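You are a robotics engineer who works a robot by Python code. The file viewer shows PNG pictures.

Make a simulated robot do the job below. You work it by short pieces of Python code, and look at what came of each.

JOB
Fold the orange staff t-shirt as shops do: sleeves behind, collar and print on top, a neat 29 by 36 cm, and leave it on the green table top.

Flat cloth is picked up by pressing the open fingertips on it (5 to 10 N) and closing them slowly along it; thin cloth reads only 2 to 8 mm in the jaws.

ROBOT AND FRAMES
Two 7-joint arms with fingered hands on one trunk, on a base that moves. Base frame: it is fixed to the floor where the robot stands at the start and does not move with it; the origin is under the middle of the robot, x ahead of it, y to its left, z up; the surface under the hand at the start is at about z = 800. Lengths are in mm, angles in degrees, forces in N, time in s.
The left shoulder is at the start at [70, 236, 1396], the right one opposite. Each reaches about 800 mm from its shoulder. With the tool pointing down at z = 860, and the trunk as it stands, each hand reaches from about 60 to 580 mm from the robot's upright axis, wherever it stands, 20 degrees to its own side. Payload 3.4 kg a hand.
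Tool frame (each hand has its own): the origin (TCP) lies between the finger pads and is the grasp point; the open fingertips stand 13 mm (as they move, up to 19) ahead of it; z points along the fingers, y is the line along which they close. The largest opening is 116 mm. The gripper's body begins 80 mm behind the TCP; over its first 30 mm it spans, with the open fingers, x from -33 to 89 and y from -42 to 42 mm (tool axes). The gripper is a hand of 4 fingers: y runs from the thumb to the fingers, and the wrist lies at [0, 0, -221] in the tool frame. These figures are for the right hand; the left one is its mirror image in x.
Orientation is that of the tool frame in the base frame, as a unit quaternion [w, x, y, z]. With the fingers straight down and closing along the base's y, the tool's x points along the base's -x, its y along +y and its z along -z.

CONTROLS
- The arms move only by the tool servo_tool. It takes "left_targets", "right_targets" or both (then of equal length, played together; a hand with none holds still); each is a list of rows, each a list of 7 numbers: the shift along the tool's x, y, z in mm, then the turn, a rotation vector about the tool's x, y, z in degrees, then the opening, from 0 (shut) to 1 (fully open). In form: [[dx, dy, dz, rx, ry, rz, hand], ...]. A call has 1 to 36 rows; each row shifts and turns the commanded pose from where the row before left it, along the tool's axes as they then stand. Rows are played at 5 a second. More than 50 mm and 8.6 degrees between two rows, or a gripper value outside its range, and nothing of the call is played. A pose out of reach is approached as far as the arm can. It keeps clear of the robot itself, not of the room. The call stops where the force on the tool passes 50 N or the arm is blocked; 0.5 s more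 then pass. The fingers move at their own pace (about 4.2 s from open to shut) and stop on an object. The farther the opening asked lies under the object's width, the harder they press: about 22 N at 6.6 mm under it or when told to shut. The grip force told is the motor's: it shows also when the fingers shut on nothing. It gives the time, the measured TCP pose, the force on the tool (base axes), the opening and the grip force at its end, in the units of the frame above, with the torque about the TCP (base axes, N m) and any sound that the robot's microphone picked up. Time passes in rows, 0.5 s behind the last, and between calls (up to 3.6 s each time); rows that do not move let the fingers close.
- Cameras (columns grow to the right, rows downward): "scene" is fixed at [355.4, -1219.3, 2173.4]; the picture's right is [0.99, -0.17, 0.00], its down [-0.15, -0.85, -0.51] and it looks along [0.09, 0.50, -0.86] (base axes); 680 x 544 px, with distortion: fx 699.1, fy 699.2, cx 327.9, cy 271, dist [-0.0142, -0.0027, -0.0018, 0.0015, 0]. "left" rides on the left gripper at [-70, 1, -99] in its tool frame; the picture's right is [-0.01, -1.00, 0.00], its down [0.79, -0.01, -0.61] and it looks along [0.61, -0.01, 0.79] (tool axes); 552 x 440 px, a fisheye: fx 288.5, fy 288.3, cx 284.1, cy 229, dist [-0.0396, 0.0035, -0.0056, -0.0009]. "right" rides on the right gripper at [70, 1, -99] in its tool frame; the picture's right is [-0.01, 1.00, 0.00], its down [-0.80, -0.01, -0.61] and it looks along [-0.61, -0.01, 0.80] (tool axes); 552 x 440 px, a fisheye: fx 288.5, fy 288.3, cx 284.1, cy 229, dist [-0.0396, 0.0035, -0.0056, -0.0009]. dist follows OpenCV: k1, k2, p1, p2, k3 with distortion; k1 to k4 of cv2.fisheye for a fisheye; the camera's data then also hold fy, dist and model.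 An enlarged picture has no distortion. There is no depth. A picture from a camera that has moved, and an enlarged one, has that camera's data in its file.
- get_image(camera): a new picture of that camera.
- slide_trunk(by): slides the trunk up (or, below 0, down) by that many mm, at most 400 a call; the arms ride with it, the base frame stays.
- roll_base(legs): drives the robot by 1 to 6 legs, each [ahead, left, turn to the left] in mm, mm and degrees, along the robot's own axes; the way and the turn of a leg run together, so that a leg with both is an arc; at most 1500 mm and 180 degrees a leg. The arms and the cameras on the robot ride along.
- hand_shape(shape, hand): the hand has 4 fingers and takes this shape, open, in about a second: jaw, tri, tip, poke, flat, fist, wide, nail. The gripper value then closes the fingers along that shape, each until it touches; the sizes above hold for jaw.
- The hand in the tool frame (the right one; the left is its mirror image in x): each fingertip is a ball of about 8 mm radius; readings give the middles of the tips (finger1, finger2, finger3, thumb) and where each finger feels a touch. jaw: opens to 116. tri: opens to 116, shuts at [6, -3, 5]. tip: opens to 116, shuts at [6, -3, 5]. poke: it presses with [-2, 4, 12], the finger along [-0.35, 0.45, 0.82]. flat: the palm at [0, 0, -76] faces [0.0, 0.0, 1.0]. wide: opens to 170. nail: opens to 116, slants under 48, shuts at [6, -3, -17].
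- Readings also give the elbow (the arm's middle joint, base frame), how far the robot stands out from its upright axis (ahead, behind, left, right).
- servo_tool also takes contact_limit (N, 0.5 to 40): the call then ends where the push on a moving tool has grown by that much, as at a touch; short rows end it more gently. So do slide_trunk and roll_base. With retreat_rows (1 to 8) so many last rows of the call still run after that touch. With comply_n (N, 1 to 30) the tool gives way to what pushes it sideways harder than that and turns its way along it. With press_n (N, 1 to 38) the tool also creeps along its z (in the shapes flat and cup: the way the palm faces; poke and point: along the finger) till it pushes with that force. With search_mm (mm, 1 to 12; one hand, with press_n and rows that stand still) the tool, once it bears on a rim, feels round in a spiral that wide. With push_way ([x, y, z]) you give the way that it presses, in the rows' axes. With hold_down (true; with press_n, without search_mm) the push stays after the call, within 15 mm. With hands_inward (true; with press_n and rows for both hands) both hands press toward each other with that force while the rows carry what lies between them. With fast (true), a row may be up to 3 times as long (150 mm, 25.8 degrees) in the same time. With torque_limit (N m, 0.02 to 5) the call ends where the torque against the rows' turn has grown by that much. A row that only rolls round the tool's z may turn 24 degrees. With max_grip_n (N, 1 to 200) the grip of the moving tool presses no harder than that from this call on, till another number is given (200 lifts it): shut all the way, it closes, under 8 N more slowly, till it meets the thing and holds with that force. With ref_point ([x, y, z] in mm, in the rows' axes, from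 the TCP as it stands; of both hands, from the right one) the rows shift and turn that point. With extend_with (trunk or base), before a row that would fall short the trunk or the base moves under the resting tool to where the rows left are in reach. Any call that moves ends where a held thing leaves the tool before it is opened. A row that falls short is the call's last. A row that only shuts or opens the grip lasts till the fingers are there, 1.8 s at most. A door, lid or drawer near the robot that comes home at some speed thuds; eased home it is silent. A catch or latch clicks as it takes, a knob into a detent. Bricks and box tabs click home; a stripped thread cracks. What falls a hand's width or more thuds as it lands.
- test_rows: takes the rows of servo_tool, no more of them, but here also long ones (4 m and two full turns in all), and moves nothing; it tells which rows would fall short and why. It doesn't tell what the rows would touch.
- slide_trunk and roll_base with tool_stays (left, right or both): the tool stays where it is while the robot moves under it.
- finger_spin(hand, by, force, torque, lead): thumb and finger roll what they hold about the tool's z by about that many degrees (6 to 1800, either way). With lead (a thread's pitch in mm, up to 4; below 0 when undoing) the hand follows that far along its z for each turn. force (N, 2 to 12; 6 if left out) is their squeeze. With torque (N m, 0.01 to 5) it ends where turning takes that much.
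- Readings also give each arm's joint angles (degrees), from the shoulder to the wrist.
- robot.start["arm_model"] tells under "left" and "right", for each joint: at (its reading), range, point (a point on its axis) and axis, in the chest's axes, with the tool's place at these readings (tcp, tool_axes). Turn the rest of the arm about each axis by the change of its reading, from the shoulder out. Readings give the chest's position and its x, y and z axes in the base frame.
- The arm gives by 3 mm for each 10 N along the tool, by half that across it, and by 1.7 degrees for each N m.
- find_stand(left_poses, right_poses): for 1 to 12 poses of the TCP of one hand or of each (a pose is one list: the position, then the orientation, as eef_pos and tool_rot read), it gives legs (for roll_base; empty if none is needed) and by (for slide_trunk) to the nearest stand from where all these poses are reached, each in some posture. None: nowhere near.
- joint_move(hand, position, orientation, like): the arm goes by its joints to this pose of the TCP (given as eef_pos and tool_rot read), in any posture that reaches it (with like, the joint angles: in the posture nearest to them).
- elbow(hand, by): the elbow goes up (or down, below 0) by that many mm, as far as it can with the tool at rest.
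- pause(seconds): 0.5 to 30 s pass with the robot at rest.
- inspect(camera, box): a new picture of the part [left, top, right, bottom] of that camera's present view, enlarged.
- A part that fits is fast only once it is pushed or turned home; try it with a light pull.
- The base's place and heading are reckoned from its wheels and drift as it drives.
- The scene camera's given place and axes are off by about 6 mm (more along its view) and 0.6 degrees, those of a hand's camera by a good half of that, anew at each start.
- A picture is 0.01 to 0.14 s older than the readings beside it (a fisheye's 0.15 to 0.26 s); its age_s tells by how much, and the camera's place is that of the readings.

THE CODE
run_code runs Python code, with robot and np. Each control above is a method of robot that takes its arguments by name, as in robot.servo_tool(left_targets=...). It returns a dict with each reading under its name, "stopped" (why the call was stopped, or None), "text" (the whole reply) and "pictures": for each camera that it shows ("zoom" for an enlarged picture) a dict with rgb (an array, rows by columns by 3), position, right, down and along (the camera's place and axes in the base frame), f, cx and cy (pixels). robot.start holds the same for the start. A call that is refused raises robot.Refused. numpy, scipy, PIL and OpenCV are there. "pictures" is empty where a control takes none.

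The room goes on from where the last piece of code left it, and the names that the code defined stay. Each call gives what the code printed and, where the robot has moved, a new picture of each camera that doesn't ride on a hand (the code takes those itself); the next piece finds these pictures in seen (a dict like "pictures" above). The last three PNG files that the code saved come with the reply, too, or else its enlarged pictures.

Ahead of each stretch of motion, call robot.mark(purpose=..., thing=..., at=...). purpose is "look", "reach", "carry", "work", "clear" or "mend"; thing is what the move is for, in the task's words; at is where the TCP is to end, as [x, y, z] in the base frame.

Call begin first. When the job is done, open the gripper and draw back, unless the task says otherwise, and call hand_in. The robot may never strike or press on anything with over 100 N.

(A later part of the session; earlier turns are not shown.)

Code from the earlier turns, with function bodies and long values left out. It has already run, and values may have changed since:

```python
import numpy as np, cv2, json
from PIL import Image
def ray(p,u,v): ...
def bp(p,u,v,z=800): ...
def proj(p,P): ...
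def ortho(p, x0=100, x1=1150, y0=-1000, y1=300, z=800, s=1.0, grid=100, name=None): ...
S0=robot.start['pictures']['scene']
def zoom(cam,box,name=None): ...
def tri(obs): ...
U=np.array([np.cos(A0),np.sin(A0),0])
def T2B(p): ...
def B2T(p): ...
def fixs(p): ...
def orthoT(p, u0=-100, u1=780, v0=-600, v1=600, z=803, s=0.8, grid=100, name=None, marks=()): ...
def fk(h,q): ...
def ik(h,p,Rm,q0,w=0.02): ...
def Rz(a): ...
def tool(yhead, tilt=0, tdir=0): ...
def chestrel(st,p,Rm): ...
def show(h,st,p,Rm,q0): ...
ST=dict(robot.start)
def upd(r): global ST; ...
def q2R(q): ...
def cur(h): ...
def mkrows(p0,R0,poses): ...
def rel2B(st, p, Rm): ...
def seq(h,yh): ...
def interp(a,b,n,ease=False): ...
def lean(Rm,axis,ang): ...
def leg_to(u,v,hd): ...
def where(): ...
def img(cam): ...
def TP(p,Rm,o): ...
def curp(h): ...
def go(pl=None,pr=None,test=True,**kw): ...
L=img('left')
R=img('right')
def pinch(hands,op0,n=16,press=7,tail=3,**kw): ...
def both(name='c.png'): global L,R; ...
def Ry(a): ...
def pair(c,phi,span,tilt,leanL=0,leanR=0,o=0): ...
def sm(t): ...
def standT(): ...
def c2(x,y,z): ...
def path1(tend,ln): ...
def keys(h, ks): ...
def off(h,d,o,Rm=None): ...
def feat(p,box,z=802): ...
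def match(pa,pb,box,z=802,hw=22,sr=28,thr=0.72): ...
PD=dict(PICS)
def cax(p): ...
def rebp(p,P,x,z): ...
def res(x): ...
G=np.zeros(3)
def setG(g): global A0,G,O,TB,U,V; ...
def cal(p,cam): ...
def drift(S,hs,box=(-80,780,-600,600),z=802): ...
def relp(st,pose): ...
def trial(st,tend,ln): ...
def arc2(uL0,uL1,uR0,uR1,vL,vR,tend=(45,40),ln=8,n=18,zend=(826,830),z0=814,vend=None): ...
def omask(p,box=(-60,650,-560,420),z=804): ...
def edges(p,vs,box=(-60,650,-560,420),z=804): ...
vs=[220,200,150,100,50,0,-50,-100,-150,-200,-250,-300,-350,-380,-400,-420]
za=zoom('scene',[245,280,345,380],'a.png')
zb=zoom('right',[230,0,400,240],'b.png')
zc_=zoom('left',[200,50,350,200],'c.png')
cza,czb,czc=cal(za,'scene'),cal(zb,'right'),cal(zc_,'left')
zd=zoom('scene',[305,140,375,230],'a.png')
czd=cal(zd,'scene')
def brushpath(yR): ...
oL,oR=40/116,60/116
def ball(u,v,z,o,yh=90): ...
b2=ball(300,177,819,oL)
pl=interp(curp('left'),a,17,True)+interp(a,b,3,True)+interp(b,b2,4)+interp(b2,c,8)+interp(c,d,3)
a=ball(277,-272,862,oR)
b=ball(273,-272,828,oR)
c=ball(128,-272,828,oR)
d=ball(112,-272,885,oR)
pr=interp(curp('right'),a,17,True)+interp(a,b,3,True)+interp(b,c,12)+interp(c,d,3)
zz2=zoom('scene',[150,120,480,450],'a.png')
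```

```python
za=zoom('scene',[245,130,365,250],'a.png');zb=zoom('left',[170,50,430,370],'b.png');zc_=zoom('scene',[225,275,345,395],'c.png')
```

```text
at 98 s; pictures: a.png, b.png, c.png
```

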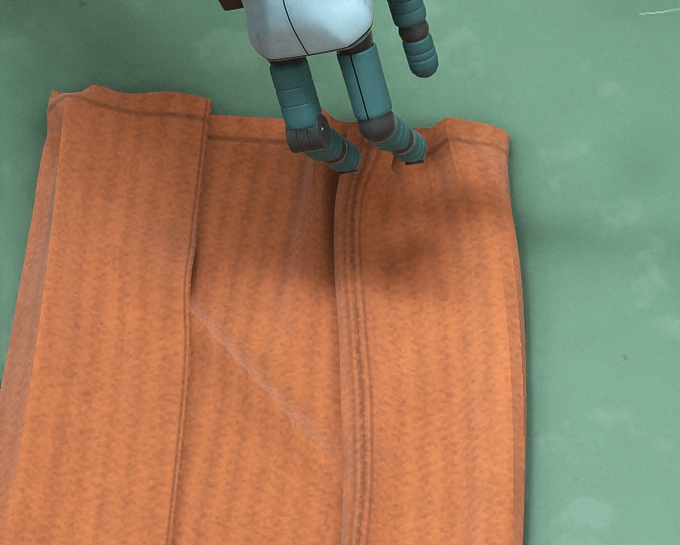

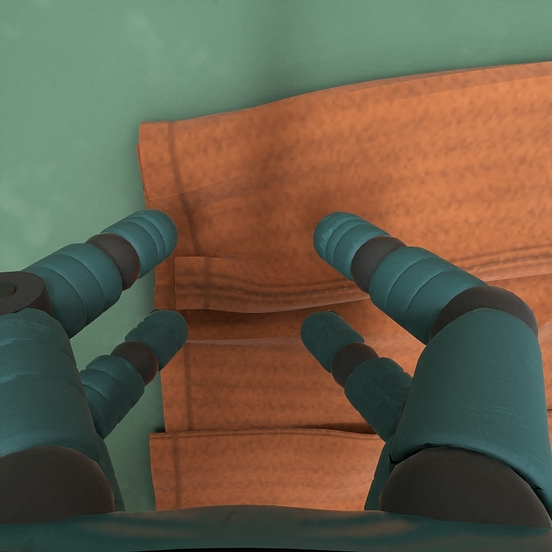

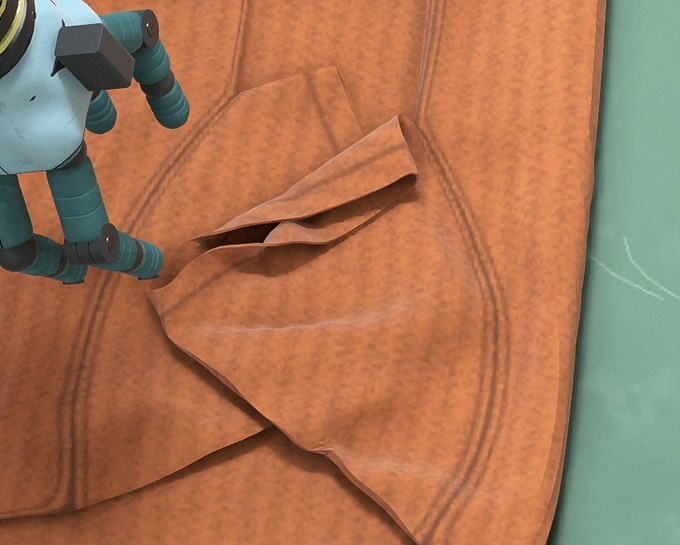

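```python
oL=20/116;oR=10/116
a=ball(283,189,840,oL);b=ball(285,189,811,oL);c=ball(318,189,811,oL);d=ball(318,189,875,oL)
pl=interp(curp('left'),a,6,True)+interp(a,b,5,True)+[b]+interp(b,c,7,True)+[c]+interp(c,d,4,True)
a=ball(243,-246,862,oR);b=ball(243,-244,829,oR);c=ball(205,-178,829,oR);d=ball(200,-170,885,oR)
pr=interp(curp('right'),a,9,True)+interp(a,b,3,True)+interp(b,c,8)+interp(c,d,4,True)
robot.mark(purpose='mend',thing='orange t-shirt, far hem corner drawn back out and cuff laid flat',at=[float(x) for x in pl[-1][0]])
r=go(pl,pr);where()
both();zz2=zoom('scene',[150,120,480,450],'a.png');orthoT(cal(zz2,'scene'),u0=-60,u1=500,v0=-560,v1=320,s=1.2,grid=50,name='o.png',z=808)
print([(v,a,b,b-a) for v,a,b in edges(cal(zz2,'scene'),vs,z=808) if a])
```

```text
t 104.2 robotT [ -69.9 -112.8] hd 8.5 chest z 1345.1 stopped None
  left [333.7 189.5 885.8] z [ 0.34 -0.   -0.94] y [ 0.  1. -0.] open 19.7 grip 0.0 F [-0.7, 0.0, 0.0] q [  10.   48.  -40.  107. -149.   66.  -56.] elb [  -8.  327. 1155.]
  right [ 216.1 -169.1  896.4] z [ 0.34 -0.   -0.94] y [-0.  1. -0.] open 9.9 grip 0.1 F [0.1, 0.0, -1.0] q [ -1.  34. -63. 127.  -6. -91. -14.] elb [  62. -464. 1103.]
[(220, 60, 336, 276), (200, 61, 337, 276), (150, 61, 342, 281), (100, 61, 343, 282), (50, 127, 342, 215), (0, 150, 341, 191), (-50, 216, 340, 124), (-100, 96, 338, 242), (-150, 87, 337, 250), (-200, 76, 336, 260), (-250, 65, 336, 271), (-300, 52, 335, 283), (-350, 50, 334, 284), (-380, 48, 332, 284), (-400, 52, 329, 277), (-420, 54, 327, 273)]
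at 104 s; pictures: scene, c.png, a.png, o.png
```

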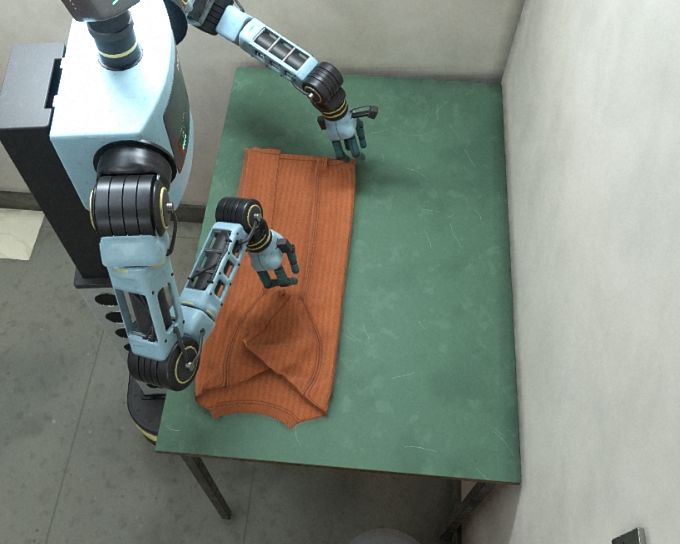

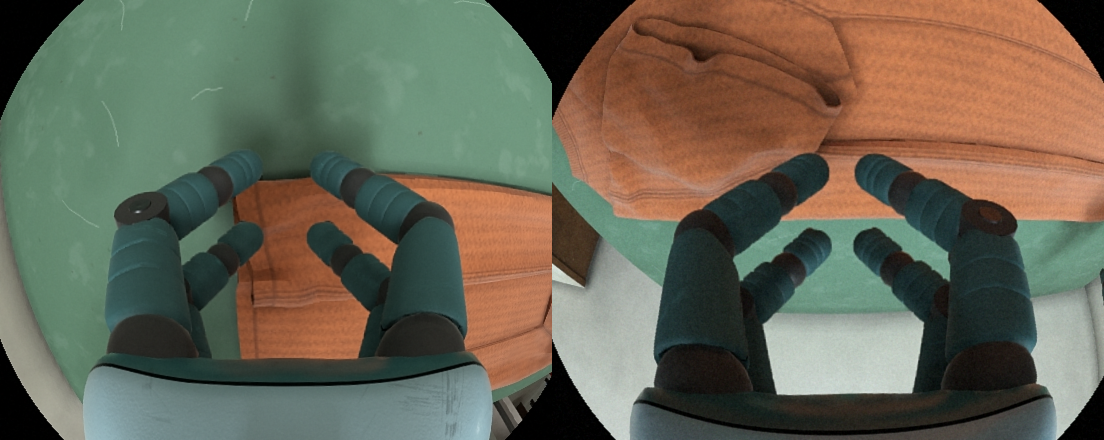

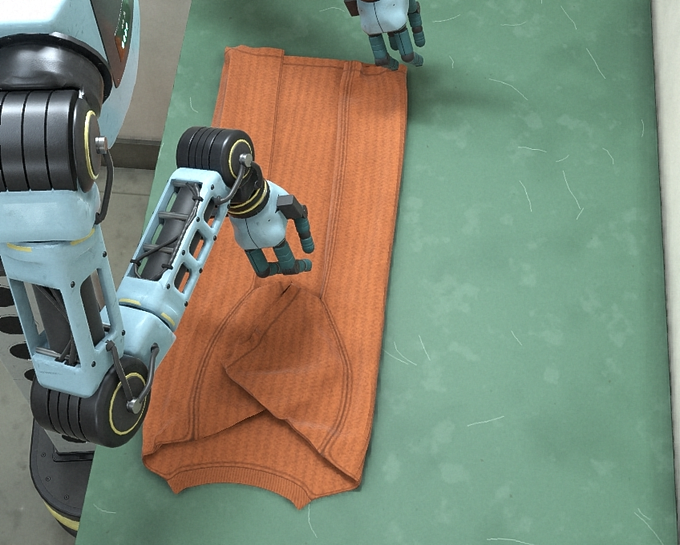

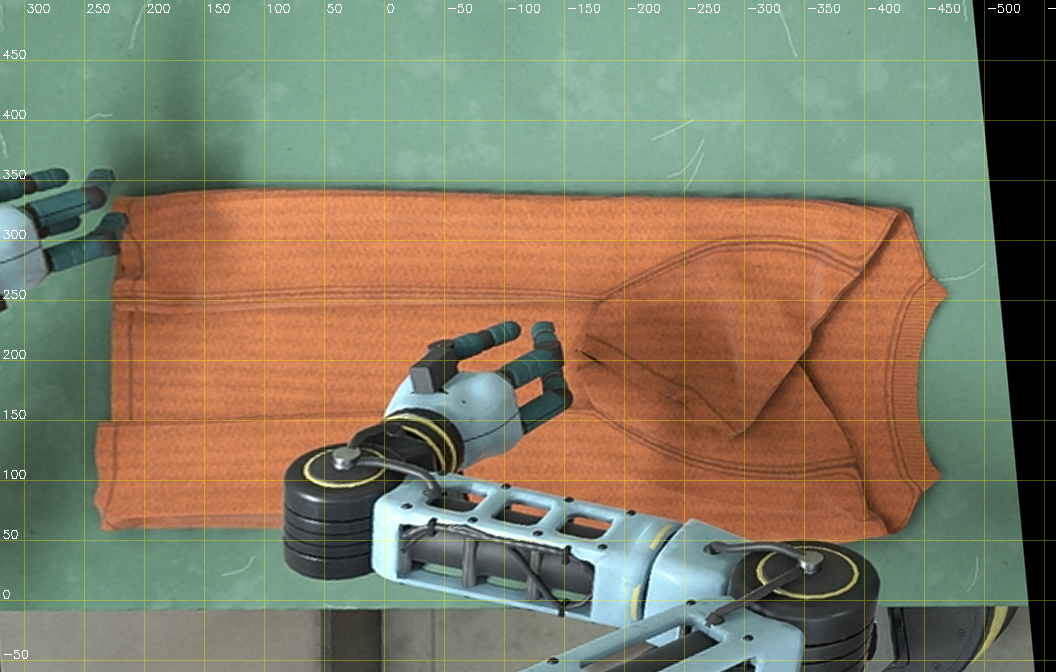

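```python
cS=cal(S0,'scene')
print('leg foot',B2T(bp(cS,224,517,0)).round(),B2T(bp(cS,231,515,0)).round(),[B2T(bp(cS,190,459,z)).round() for z in (700,600)])
Gs=G.copy();setG([0,0,0])
im=orthoT(cal(PD['L3'],'left'),u0=-500,u1=400,v0=-600,v1=600,z=260,s=0.7,name='a.png',marks=[B2T([101.3,-300.8,0])[:2]])
setG(Gs)
zs=zoom('scene',[185,345,345,445],'b.png');orthoT(cal(zs,'scene'),u0=20,u1=360,v0=-490,v1=-330,s=3,grid=20,name='c.png',z=805)
```

```text
leg foot [  24. -507.    0.] [  44. -499.    0.] [array([  45., -521.,  700.]), array([  23., -496.,  600.])]
at 104 s; pictures: a.png, b.png, c.png
```

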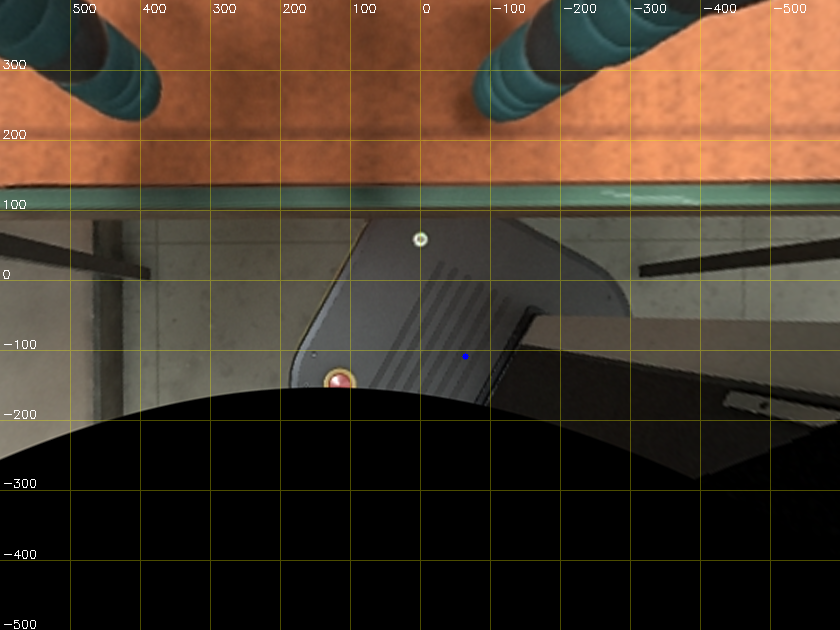

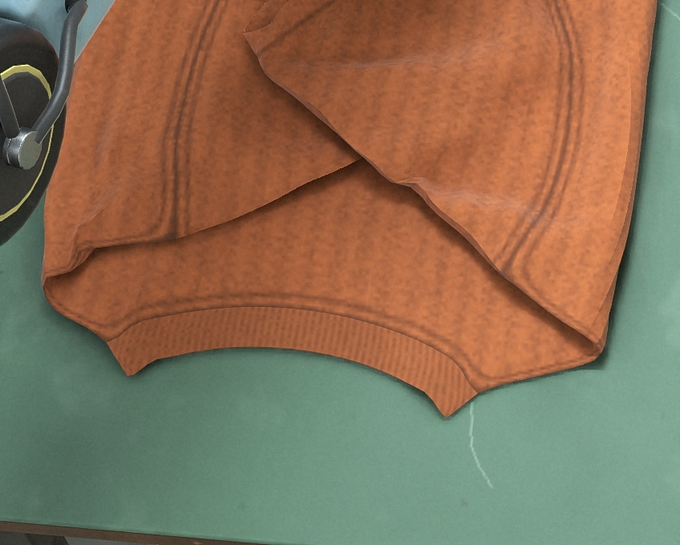

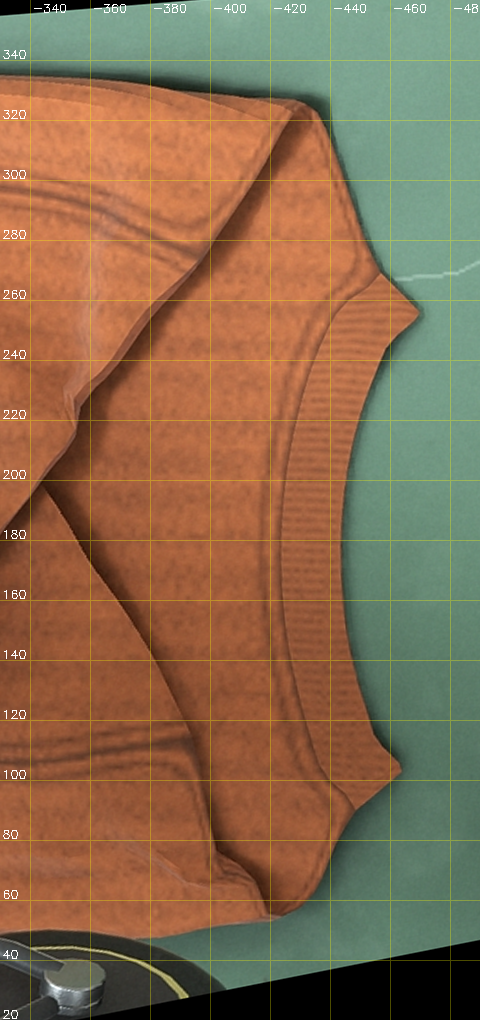

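```python
FP=np.array([298,-426.3]);NP_=np.array([80.5,-420])
def hands3(dv,z,yaw,tl=(0,0),du=0,o=(0,0),fp=None,np_=None):
    fp=FP if fp is None else fp;np_=NP_ if np_ is None else np_
    return (TP((fp[0]+du,fp[1]+dv,z),tool(90+yaw,tl[0],-90),o[0]),TP((np_[0]+du,np_[1]+dv,z),tool(90-yaw,tl[1],-90),o[1]))
def trial3(st,up,D,tl,tot=560):
    sB=(st[0],st[1],st[2],st[3]+up);sC=(st[0],st[1]+D,st[2],st[3]+up);a1=tot-D-100
    K=[(st,hands3(0,930,22)),(st,hands3(0,813,22)),(sB,hands3(0,813+max(up,60),22)),(sB,hands3(a1,945,0,(tl[0]/2,tl[1]/2))),(sC,hands3(tot-40,900,-15,tl,8)),(sC,hands3(tot,832,-22,tl,8)),(sC,hands3(tot+50,840,-22,tl,8))]
    out=[]
    for k,h in enumerate(('left','right')):
        a=curp(h);p=[]
        for j,(s,ps) in enumerate(K):
            b=relp(s,ps[k]);p+=interp(a,b,8 if j==0 else 4);a=b
        out.append(mkrows(*cur(h),p))
    t=robot.test_rows(left_targets=out[0],right_targets=out[1])['text']
    return ' | '.join(x[:150] for x in t.split('\n') if 'fingertips' not in x)
def legclear(st):
    d=np.abs(Rz(-st[2])@np.array([20-st[0],-490-st[1],0]))[:2]-np.array([140,135]);return round(float(np.linalg.norm(np.maximum(d,0))-100))
for st,up,D,tl in [((-215,-290,-12,1200),0,350,(30,15)),((-215,-290,-12,1200),125,350,(30,15)),((-215,-290,-12,1200),125,380,(35,30)),((-215,-260,-20,1220),125,350,(30,15)),((-215,-260,-20,1220),125,380,(35,30)),((-220,-240,-30,1240),125,380,(35,30)),((-220,-240,-30,1240),0,380,(35,30)),((-230,-280,-20,1200),0,380,(35,30))]:
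    print(st,up,D,tl,'leg',legclear(st),trial3(st,up,D,tl))
```

```text
(-215, -290, -12, 1200) 0 350 (30, 15) leg 32 right hand would fall short: row 28, 29, 30, 31, 32 (row 28: the arm would meet the robot's body; short by 14.0 mm and 1.0 degrees; no clear posture r
(-215, -290, -12, 1200) 125 350 (30, 15) leg 32 right hand would fall short: row 26, 27, 28, 29, 30, 31, 32 (row 26: the arm would meet the robot's body; short by 19.0 mm and 2.0 degrees; no clear p
(-215, -290, -12, 1200) 125 380 (35, 30) leg 32 right hand would fall short: row 24, 25, 26, 27, 28, 29, 30, 31, 32 (row 24: the arm would meet the robot's body; short by 7.0 mm and 2.0 degrees; no 
(-215, -260, -20, 1220) 125 350 (30, 15) leg 59 right hand would fall short: row 25, 26, 27, 28, 29, 30, 31, 32 (row 25: the arm would meet the robot's body; short by 20.0 mm and 2.0 degrees; no cle
(-215, -260, -20, 1220) 125 380 (35, 30) leg 59 right hand would fall short: row 24, 25, 26, 27, 28, 29, 30, 31, 32 (row 24: the arm would meet the robot's body; short by 17.0 mm and 5.0 degrees; no
(-220, -240, -30, 1240) 125 380 (35, 30) leg 93 right hand would fall short: row 22, 23, 24, 25, 26, 27, 28, 29, 30, 31, 32 (row 22: the arm would meet the robot's body; short by 4.0 mm and 1.0 degr
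(-220, -240, -30, 1240) 0 380 (35, 30) leg 93 right hand would fall short: row 24, 25, 26, 27, 28, 29, 30, 31, 32 (row 24: the arm would meet the robot's body; short by 19.0 mm and 5.0 degrees; no
(-230, -280, -20, 1200) 0 380 (35, 30) leg 67 right hand would fall short: row 24, 25, 26, 27, 28, 29, 30, 31, 32 (row 24: the arm would meet the robot's body; short by 13.0 mm and 4.0 degrees; no
at 104 s; pictures: scene
```

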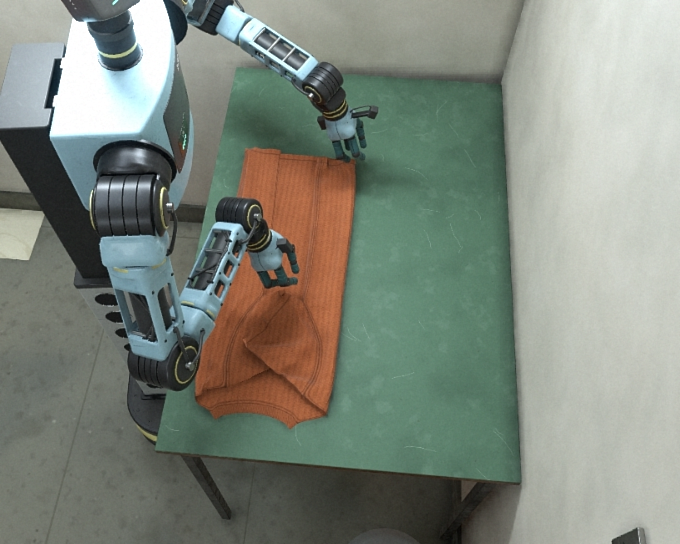

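```python
def trial3(st,up,D,tl,tot=560,ex=50):
    sB=(st[0],st[1],st[2],st[3]+up);sC=(st[0],st[1]+D,st[2],st[3]+up);a1=tot-D-90
    K=[(st,hands3(0,930,22)),(st,hands3(0,813,22)),(sB,hands3(0,813+max(up,60),22)),(sB,hands3(a1,945,0,(tl[0]/2,tl[1]/2))),(sC,hands3(tot-40,900,-15,tl,8)),(sC,hands3(tot,832,-22,tl,8)),(sC,hands3(tot+ex,840,-22,tl,8))]
    out=[]
    for k,h in enumerate(('left','right')):
        a=curp(h);p=[]
        for j,(s,ps) in enumerate(K):
            b=relp(s,ps[k]);p+=interp(a,b,8 if j==0 else 4);a=b
        out.append(mkrows(*cur(h),p))
    t=robot.test_rows(left_targets=out[0],right_targets=out[1])['text']
    return ' | '.join(x[:120] for x in t.split('\n') if 'fingertips' not in x)
for st,up,D,tl in [((-270,-400,-8,1200),0,480,(30,25)),((-270,-400,-8,1200),0,500,(35,35)),((-270,-380,-15,1200),0,480,(30,25)),((-270,-380,-15,1200),0,500,(35,35)),((-260,-360,-15,1220),0,480,(30,25)),((-280,-380,-22,1200),0,500,(35,35)),((-280,-380,-22,1200),0,470,(30,25)),((-290,-380,-30,1200),0,500,(35,35)),((-260,-400,-8,1220),0,530,(40,40))]:
    print(st,up,D,tl,'leg',legclear(st),trial3(st,up,D,tl))
```

```text
(-270, -400, -8, 1200) 0 480 (30, 25) leg 60 right hand would fall short: row 27, 28, 29, 30, 31, 32 (row 27: the arm would meet the robot's body; short by 7.0 mm an
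(-270, -400, -8, 1200) 0 500 (35, 35) leg 60 right hand would fall short: row 26, 27, 28, 29, 30, 31, 32 (row 26: the arm would meet the robot's body; short by 19.0 
(-270, -380, -15, 1200) 0 480 (30, 25) leg 69 right hand would fall short: row 26, 27, 28, 29, 30, 31, 32 (row 26: the arm would meet the robot's body; short by 17.0 
(-270, -380, -15, 1200) 0 500 (35, 35) leg 69 right hand would fall short: row 25, 26, 27, 28, 29, 30, 31, 32 (row 25: the arm would meet the robot's body; short by 2
(-260, -360, -15, 1220) 0 480 (30, 25) leg 64 right hand would fall short: row 27, 28, 29, 30, 31, 32 (row 27: the arm would meet the robot's body; short by 7.0 mm an
(-280, -380, -22, 1200) 0 500 (35, 35) leg 79 right hand would fall short: row 23, 24, 25, 26, 27, 28, 29, 30, 31, 32 (row 23: joint 2 at its end (1 is at the shoulde
(-280, -380, -22, 1200) 0 470 (30, 25) leg 79 right hand would fall short: row 23, 24, 25, 26, 27, 28, 29, 30, 31, 32 (row 23: joint 2 at its end (1 is at the shoulde
(-290, -380, -30, 1200) 0 500 (35, 35) leg 83 right hand would fall short: row 21, 22, 23, 24, 25, 26, 27, 28, 29, 30, 31, 32 (row 21: joint 2 at its end (1 is at the
(-260, -400, -8, 1220) 0 530 (40, 40) leg 50 right hand would fall short: row 27, 28, 29, 30, 31, 32 (row 27: the arm would meet the robot's body; short by 20.0 mm a
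at 104 s; pictures: scene
```

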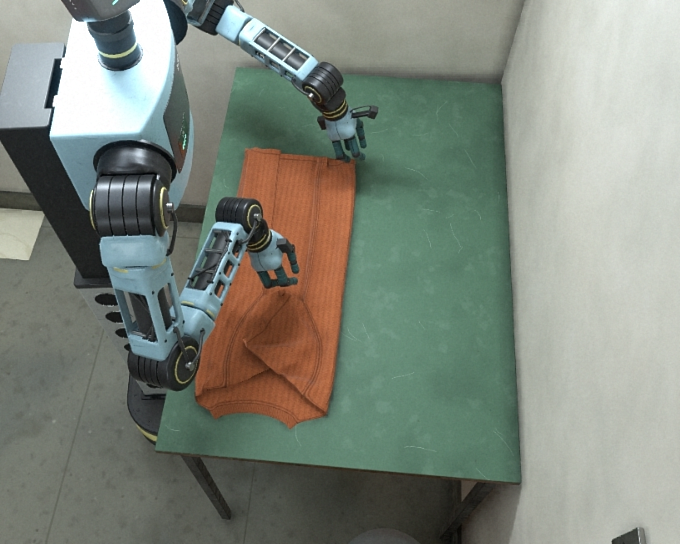

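```python
def trial4(st,b,vB,tl,ex=40,fin=90):
    tot=611-50-b;D=vB-st[1];sC=(st[0],vB,st[2],st[3]);dv1=tot-fin-D
    K=[(st,hands3(0,930,22)),(st,hands3(0,813,22)),(st,hands3(min(dv1,0),945,10,(tl[0]/2,tl[1]/2))),(st,hands3(dv1,945,0,(tl[0]/2,tl[1]/2))),(sC,hands3(tot-30,890,-15,tl,8)),(sC,hands3(tot,832,-22,tl,8)),(sC,hands3(tot+ex,840,-22,tl,8))]
    out=[]
    for k,h in enumerate(('left','right')):
        a=curp(h);p=[]
        for j,(s,ps) in enumerate(K):
            q=relp(s,ps[k]);p+=interp(a,q,8 if j==0 else 4);a=q
        out.append(mkrows(*cur(h),p))
    t=robot.test_rows(left_targets=out[0],right_targets=out[1])['text']
    return 'D %d dv1 %d '%(D,dv1)+' | '.join(x[:110] for x in t.split('\n') if 'fingertips' not in x)
for st,b,vB,tl in [((-230,-340,-12,1200),0,170,(30,20)),((-230,-340,-12,1200),40,170,(30,30)),((-230,-340,-12,1200),60,150,(30,30)),((-240,-370,-10,1200),60,140,(30,30)),((-240,-370,-10,1200),60,120,(30,25)),((-240,-380,-5,1200),60,110,(30,30)),((-240,-380,-5,1200),40,130,(30,30)),((-240,-380,-5,1230),40,130,(30,30)),((-240,-380,-5,1200),20,130,(30,25))]:
    print(st,b,vB,tl,'leg',legclear(st),trial4(st,b,vB,tl))
```

```text
(-230, -340, -12, 1200) 0 170 (30, 20) leg 36 D 510 dv1 -39 every row is in reach
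(-230, -340, -12, 1200) 40 170 (30, 30) leg 36 D 510 dv1 -79 every row is in reach
(-230, -340, -12, 1200) 60 150 (30, 30) leg 36 D 490 dv1 -79 every row is in reach
(-240, -370, -10, 1200) 60 140 (30, 30) leg 37 D 510 dv1 -99 every row is in reach
(-240, -370, -10, 1200) 60 120 (30, 25) leg 37 D 490 dv1 -79 every row is in reach
(-240, -380, -5, 1200) 60 110 (30, 30) leg 29 D 490 dv1 -79 every row is in reach
(-240, -380, -5, 1200) 40 130 (30, 30) leg 29 D 510 dv1 -79 every row is in reach
(-240, -380, -5, 1230) 40 130 (30, 30) leg 29 D 510 dv1 -79 every row is in reach
(-240, -380, -5, 1200) 20 130 (30, 25) leg 29 D 510 dv1 -59 every row is in reach
at 104 s; pictures: scene
```

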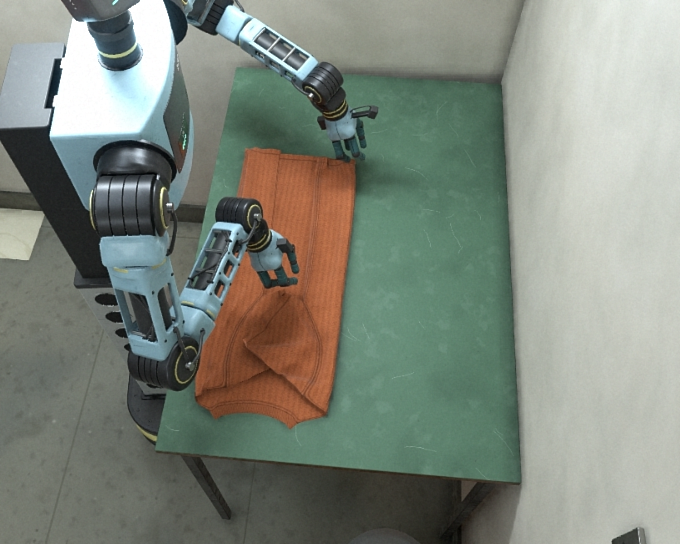

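```python
def simlegs(s,targets):
    legs=[];cl=[];u,v,hd=s[:3]
    for (u1,v1,h1) in targets:
        th=h1-hd;t=np.radians(th);k=1 if abs(t)<1e-6 else np.sin(t/2)/(t/2)
        d=Rz(-th/2)@Rz(-hd)@np.array([u1-u,v1-v,0])/k;legs.append([float(d[0]),float(d[1]),float(th)])
        p=np.array([u,v,0.])
        for i in range(50): p+=Rz(hd+th*(i+.5)/50)@d/50;cl.append(legclear((p[0],p[1],hd+th*(i+1)/50)))
        u,v,hd=u1,v1,h1
    return legs,min(cl)
s=standT();l1,c1_=simlegs(s,[(-250,-355,-12)]);l2,c2_=simlegs(s,[(-235,-235,-12),(-245,-355,-12)]);print(l1,c1_,l2,c2_)
print(trial4((-250,-355,-12,1205),65,145,(30,30)))
legs=l1 if c1_>=25 else l2
robot.mark(purpose='reach',thing='orange t-shirt, both shoulder edges',at=[float(x) for x in T2B((80,-420,814))])
r=upd(robot.roll_base(legs=legs));where()
OF,ON=34/116,36/116
gl,gr=hands3(0,990,22,o=(OF,ON))
r=go(interp(curp('left'),gl,13,True),interp(curp('right'),gr,13,True));where()
both();Sn=zoom('scene',[150,60,520,490]);d=drift(Sn,[(L,'left'),(R,'right')])
```

```text
[[-173.57236653574515, -248.8898014877566, -20.490000000000002]] -5 [[-162.19395522622145, -127.84270234965274, -20.490000000000002], [15.167926890793064, -119.45682899623426, 0.0]] 47
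D 500 dv1 -94 every row is in reach
t 107.5 robotT [-250.  -360.2] hd -12.5 chest z 1345.1 stopped None
  left [ 236.3 -221.6  886. ] z [ 0.32 -0.12 -0.94] y [0.36 0.93 0.  ] open 19.7 grip 0.1 F [-0.5, -0.4, 0.2] q [  10.   48.  -40.  107. -149.   66.  -56.] elb [ -33.   28. 1155.]
  right [  -1.3 -514.4  896.5] z [ 0.32 -0.13 -0.94] y [ 0.36  0.93 -0.  ] open 9.9 grip 0.1 F [-0.4, 0.4, -0.6] q [ -1.  34. -63. 127.  -6. -91. -14.] elb [-251. -736. 1103.]
t 110.6 robotT [-250.  -360.2] hd -12.5 chest z 1345.7 stopped None
  left [ 297.7 -427.6  989.7] z [ 0.  0. -1.] y [-0.37  0.93 -0.  ] open 32.3 grip 0.1 F [0.1, 0.3, 0.1] q [  54.    5.  -52.   61. -138.   97.  -15.] elb [  97. -195. 1197.]
  right [  79.9 -421.   990.2] z [-0.  0. -1.] y [ 0.37  0.93 -0.  ] open 35.0 grip 0.1 F [-0.6, -0.5, -0.4] q [  26.    7.  -57.  109.   28. -115.  -15.] elb [-103. -642. 1105.]
drift [-5.13 -4.89  0.46] n 8 res [1.5 3.5]
at 111 s; pictures: scene, c.png
```

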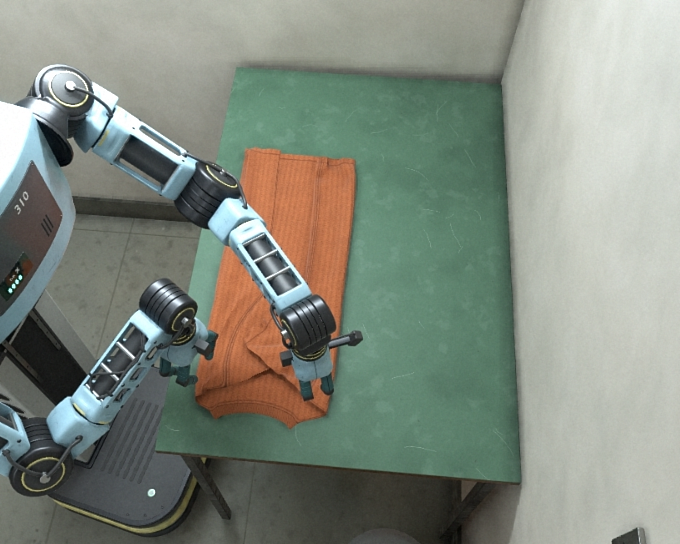

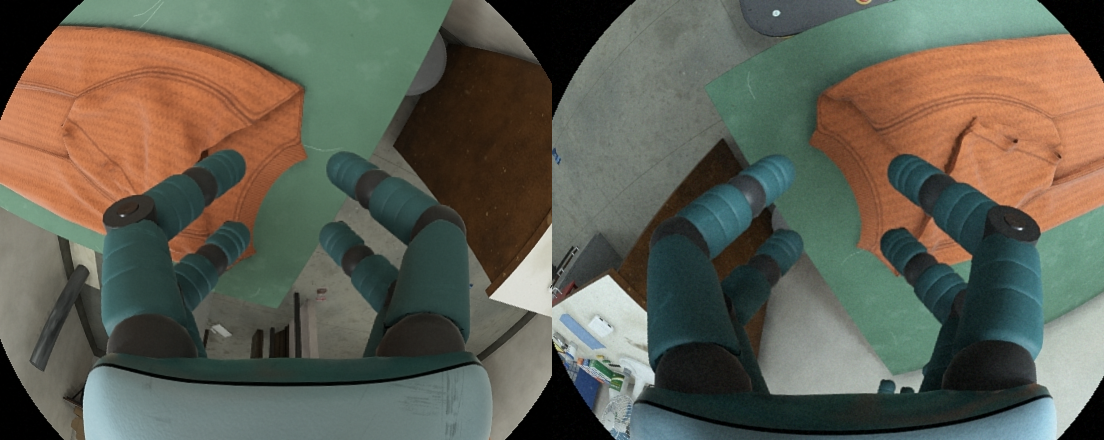

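```python
La,Ra=L,R
r=upd(robot.slide_trunk(by=-138));where()
both()
orthoT(cal(L,'left'),u0=220,u1=380,v0=-500,v1=-340,s=4,grid=20,name='a.png',z=803);orthoT(cal(R,'right'),u0=0,u1=160,v0=-500,v1=-340,s=4,grid=20,name='b.png',z=803)
Sn2=zoom('scene',[150,60,520,490]);d2=drift(Sn2,[(L,'left'),(R,'right'),(La,'left'),(Ra,'right')],z=803)
```

```text
t 112.8 robotT [-250.  -360.2] hd -12.5 chest z 1207.0 stopped None
  left [ 298.4 -427.1  852.7] z [ 0. -0. -1.] y [-0.37  0.93 -0.  ] open 32.3 grip 0.1 F [0.2, 0.1, 0.1] q [  54.    5.  -52.   62. -138.   97.  -15.] elb [  98. -195. 1060.]
  right [  80.2 -421.1  852.9] z [-0.  0. -1.] y [0.37 0.93 0.  ] open 35.0 grip 0.0 F [-0.3, 0.1, 0.4] q [  26.    6.  -57.  109.   28. -116.  -15.] elb [-102. -642.  967.]
drift [ 5.13 -4.41  0.  ] n 1 res [0. 0.]
at 113 s; pictures: scene, c.png, a.png, b.png
```

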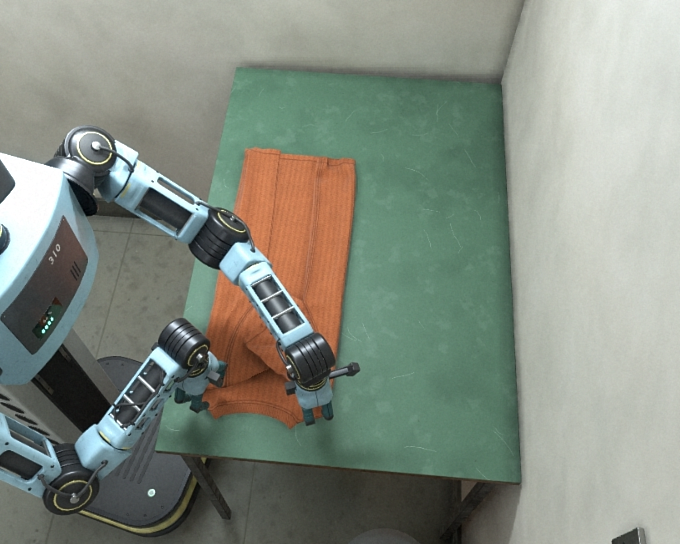

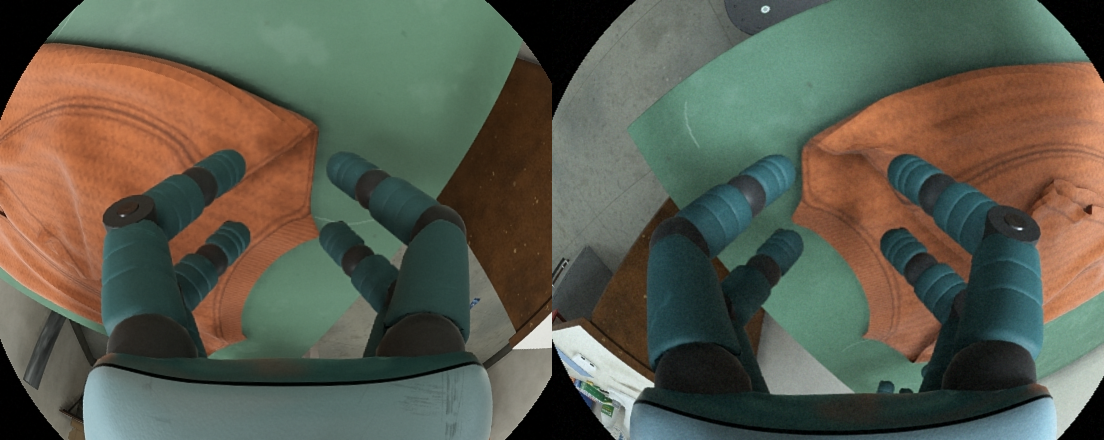

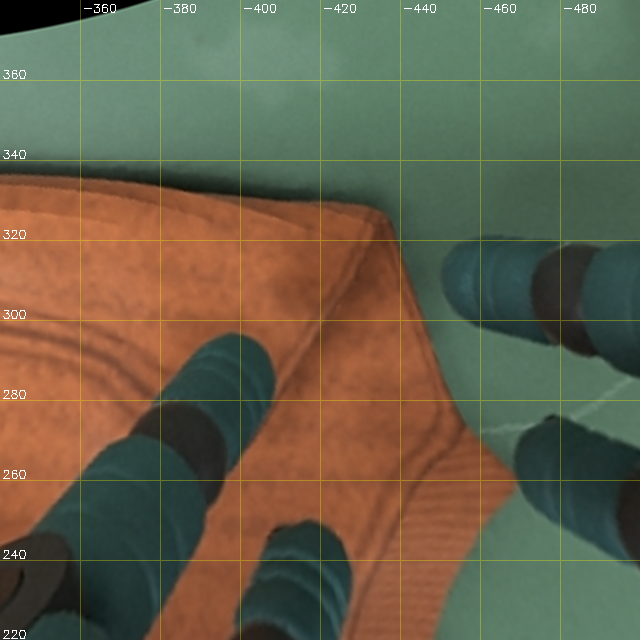

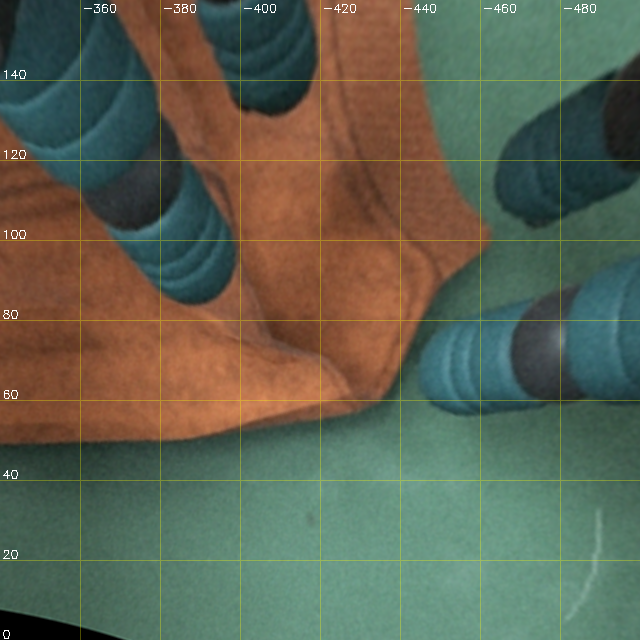

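```python
FP=np.array([296.5,-429.5]);NP_=np.array([81.,-423])
gl,gr=hands3(0,821,22,o=(OF,ON))
r=go(interp(curp('left'),gl,4,True),interp(curp('right'),gr,4,True));where()
n=9;rows={}
for h,o,du in (('left',OF,-6.),('right',ON,6.)):
    d=cur(h)[1].T@(U*du)/n;d[2]=0
    ops=[o]*7+[o*(1-(i+1)/n) for i in range(n)]+[0]*3
    rows[h]=[[*(map(float,d) if 5<=i<5+n else (0,0,0)),0,0,0,float(x)] for i,x in enumerate(ops)]
r=upd(robot.servo_tool(left_targets=rows['left'],right_targets=rows['right'],press_n=7));where();print(ST['left_fingertips'],ST['right_fingertips'])
both();zoom('left',[190,100,380,290],'a.png');zoom('right',[190,100,380,290],'b.png')
```

```text
t 114.0 robotT [-250.  -360.2] hd -12.5 chest z 1207.3 stopped None
  left [ 295.8 -429.6  820.3] z [-0.  0. -1.] y [-0.37  0.93  0.  ] open 32.3 grip 0.0 F [-0.2, 0.1, 0.5] q [  52.    3.  -53.   57. -139.   92.  -16.] elb [  91. -202. 1054.]
  right [  80.6 -422.7  820.3] z [-0.  0. -1.] y [ 0.38  0.93 -0.  ] open 35.0 grip 0.1 F [-0.6, 0.5, 0.6] q [  27.    9.  -61.  105.   29. -109.  -13.] elb [-104. -655.  969.]
t 120.4 robotT [-250.  -360.2] hd -12.5 chest z 1207.4 stopped None
  left [ 290.6 -429.7  813.7] z [ 0.01  0.   -1.  ] y [-0.37  0.93 -0.  ] open 8.5 grip 21.9 F [1.7, 1.3, 7.0] q [  52.    4.  -54.   57. -139.   91.  -15.] elb [  89. -200. 1050.]
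  right [  86.7 -421.7  814.6] z [-0.  0. -1.] y [0.38 0.93 0.  ] open 9.2 grip 21.9 F [-1.4, 0.8, 7.0] q [  27.    9.  -60.  103.   29. -107.  -14.] elb [-101. -653.  970.]
[[-19.2, 6.8, 1.9], [19.4, 5.4, 2.0], [18.8, -4.9, 2.1], [-18.4, -9.4, 2.8]] [[18.8, 6.4, 1.5], [-18.6, 7.6, 1.7], [-18.8, -6.1, 2.4], [18.5, -9.1, 3.0]]
at 120 s; pictures: scene, c.png, a.png, b.png
```

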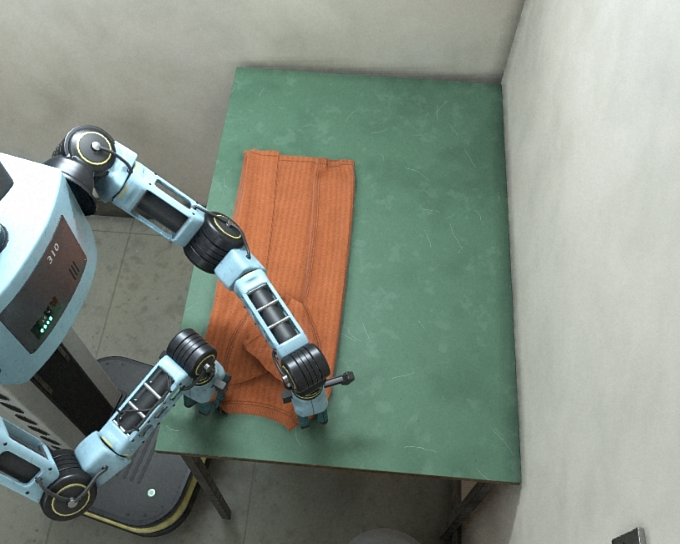

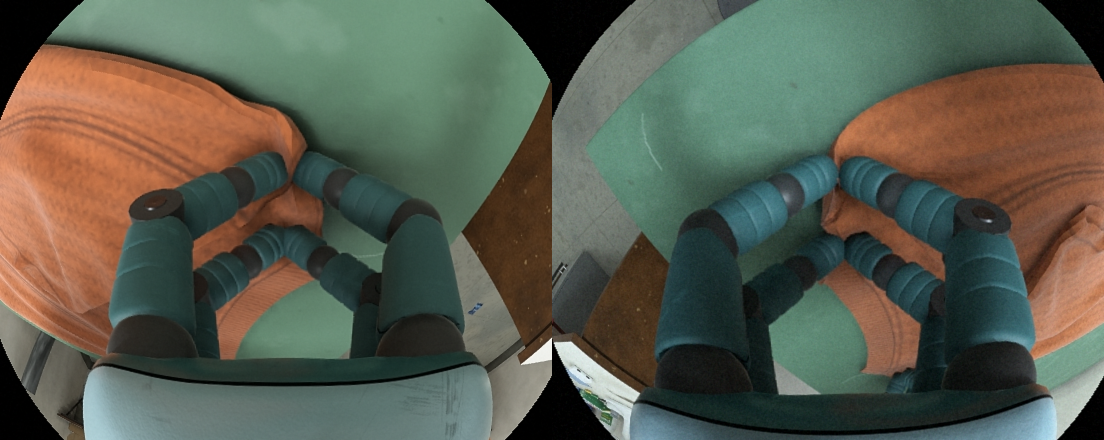

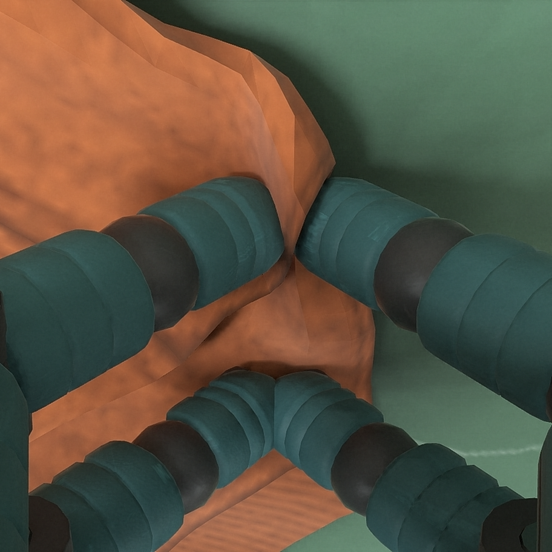

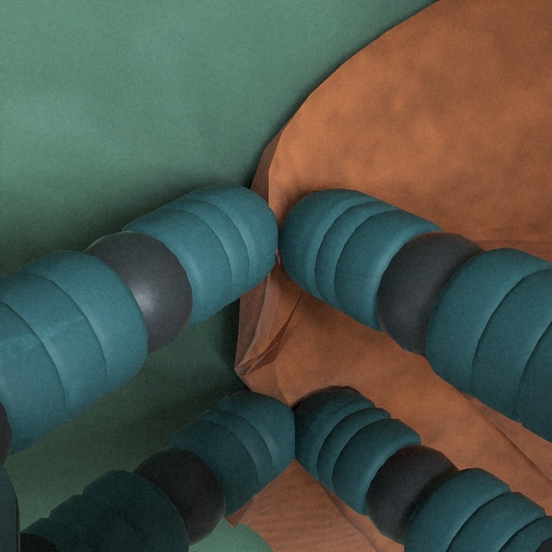

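```python
FP=B2T(cur('left')[0])[:2];NP_=B2T(cur('right')[0])[:2]
robot.mark(purpose='work',thing='orange t-shirt, collar half folded over onto the hem half',at=[float(x) for x in T2B((95,60,832))])
pl=[];pr=[];n=7
for i in range(1,n+1):
    t=sm(i/n);a,b=hands3(-22*t*t,814+50*t,22,(5*t,5*t));pl.append(a);pr.append(b)
r=go(pl,pr);where();print(ST['left_fingertips'],ST['right_fingertips'])
both();zoom('scene',[160,290,380,466],'a.png')
zl=zoom('left',[150,80,420,350]);zr=zoom('right',[150,80,420,350]);Image.fromarray(np.hstack([zl['rgb'],zr['rgb']])).save('b.png')
```

```text
t 122.3 robotT [-250.  -360.2] hd -12.5 chest z 1207.2 stopped None
  left [ 291.  -451.9  861.1] z [-0.01 -0.09 -1.  ] y [-0.38  0.92 -0.08] open 8.5 grip 22.1 F [-0.3, 0.7, -0.5] q [  54.    4.  -51.   63. -136.   95.  -14.] elb [  95. -198. 1059.]
  right [  86.8 -444.3  860.8] z [ 0.01 -0.09 -1.  ] y [ 0.37  0.92 -0.09] open 9.2 grip 21.9 F [0.0, 0.7, -0.4] q [  36.   12.  -64.  108.   37. -115.   -7.] elb [ -69. -672.  995.]
[[-19.2, 6.8, 1.9], [19.4, 5.4, 2.0], [19.6, -4.1, 1.8], [-18.4, -9.4, 2.8]] [[18.8, 6.4, 1.5], [-18.6, 7.6, 1.7], [-18.8, -6.1, 2.4], [18.5, -9.1, 3.0]]
at 122 s; pictures: scene, c.png, a.png, b.png
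```

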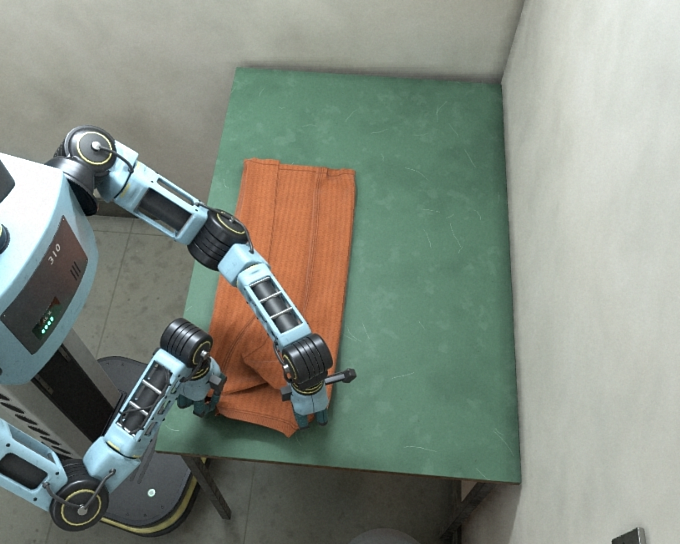

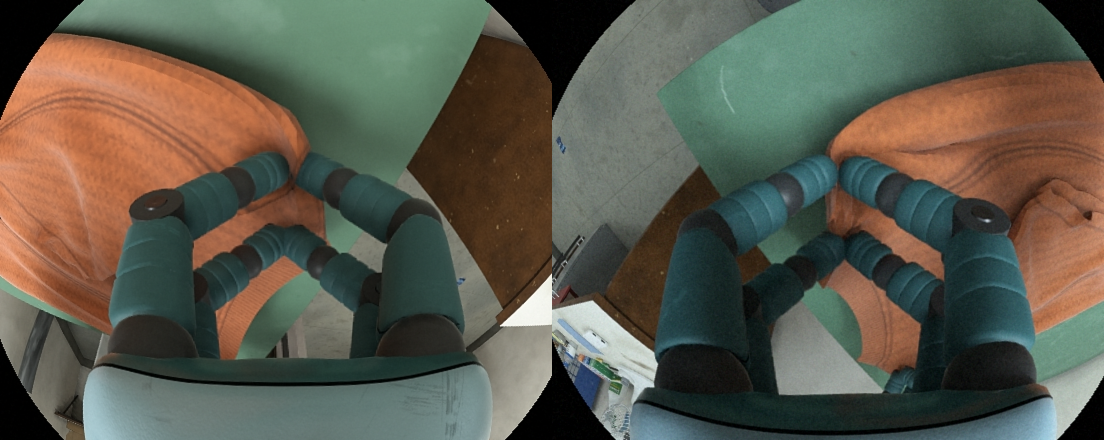

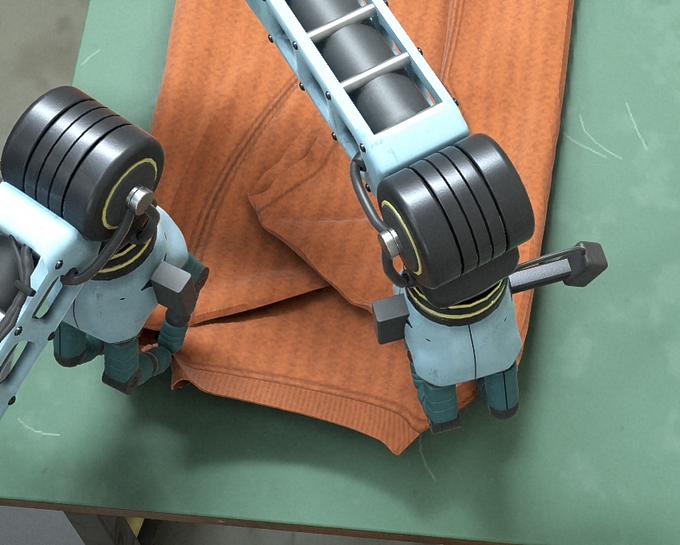

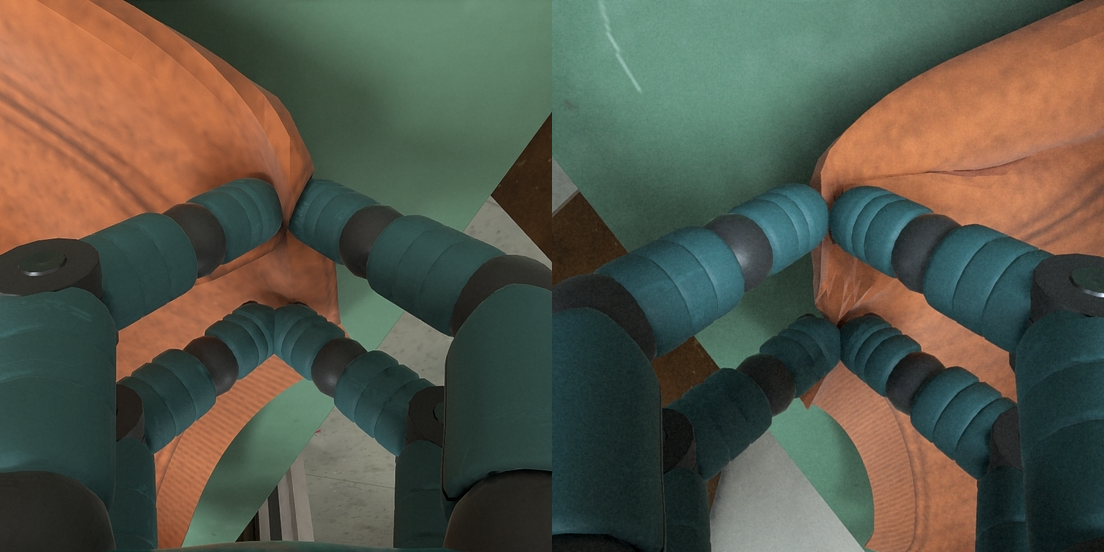

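```python
f0=B2T(cur('left')[0]);n0=B2T(cur('right')[0])
f1=np.array([296.5,-505,945]);n1=np.array([83.5,-499,945])
def h3(f,n_,yaw,tl): return TP(f,tool(90+yaw,tl[0],-90),0),TP(n_,tool(90-yaw,tl[1],-90),0)
pl=[];pr=[];n=9
for i in range(1,n+1):
    t=sm(i/n);a,b=h3(f0+(f1-f0)*t,n0+(n1-n0)*t,22-17*t,(5+12*t,5+10*t));pl.append(a);pr.append(b)
r=go(pl,pr);where();print(ST['left_fingertips'],ST['right_fingertips'])
both();zz3=zoom('scene',[150,130,450,500],'a.png');orthoT(cal(zz3,'scene'),u0=-60,u1=450,v0=-560,v1=320,s=1.2,grid=50,name='o.png',z=806)
```

```text
t 124.6 robotT [-250.  -360.2] hd -12.5 chest z 1207.0 stopped None
  left [ 296.4 -505.3  944.5] z [ 0.   -0.29 -0.96] y [-0.09  0.95 -0.29] open 8.5 grip 22.1 F [-0.2, 0.5, -0.3] q [  59.    2.  -46.   65. -128.   94.  -28.] elb [ 108. -209. 1084.]
  right [  82.9 -499.1  944.4] z [ 0.   -0.26 -0.97] y [ 0.09  0.96 -0.26] open 9.2 grip 21.6 F [0.3, 1.0, -1.1] q [  69.   21.  -80.  116.   70. -115.   -7.] elb [  -4. -731. 1116.]
[[-19.0, 6.7, 1.8], [19.4, 5.4, 2.0], [19.6, -4.1, 1.8], [-18.4, -9.4, 2.8]] [[18.8, 6.4, 1.5], [-18.6, 7.6, 1.7], [-18.8, -6.1, 2.4], [18.5, -9.1, 3.0]]
at 125 s; pictures: scene, c.png, a.png, o.png
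```

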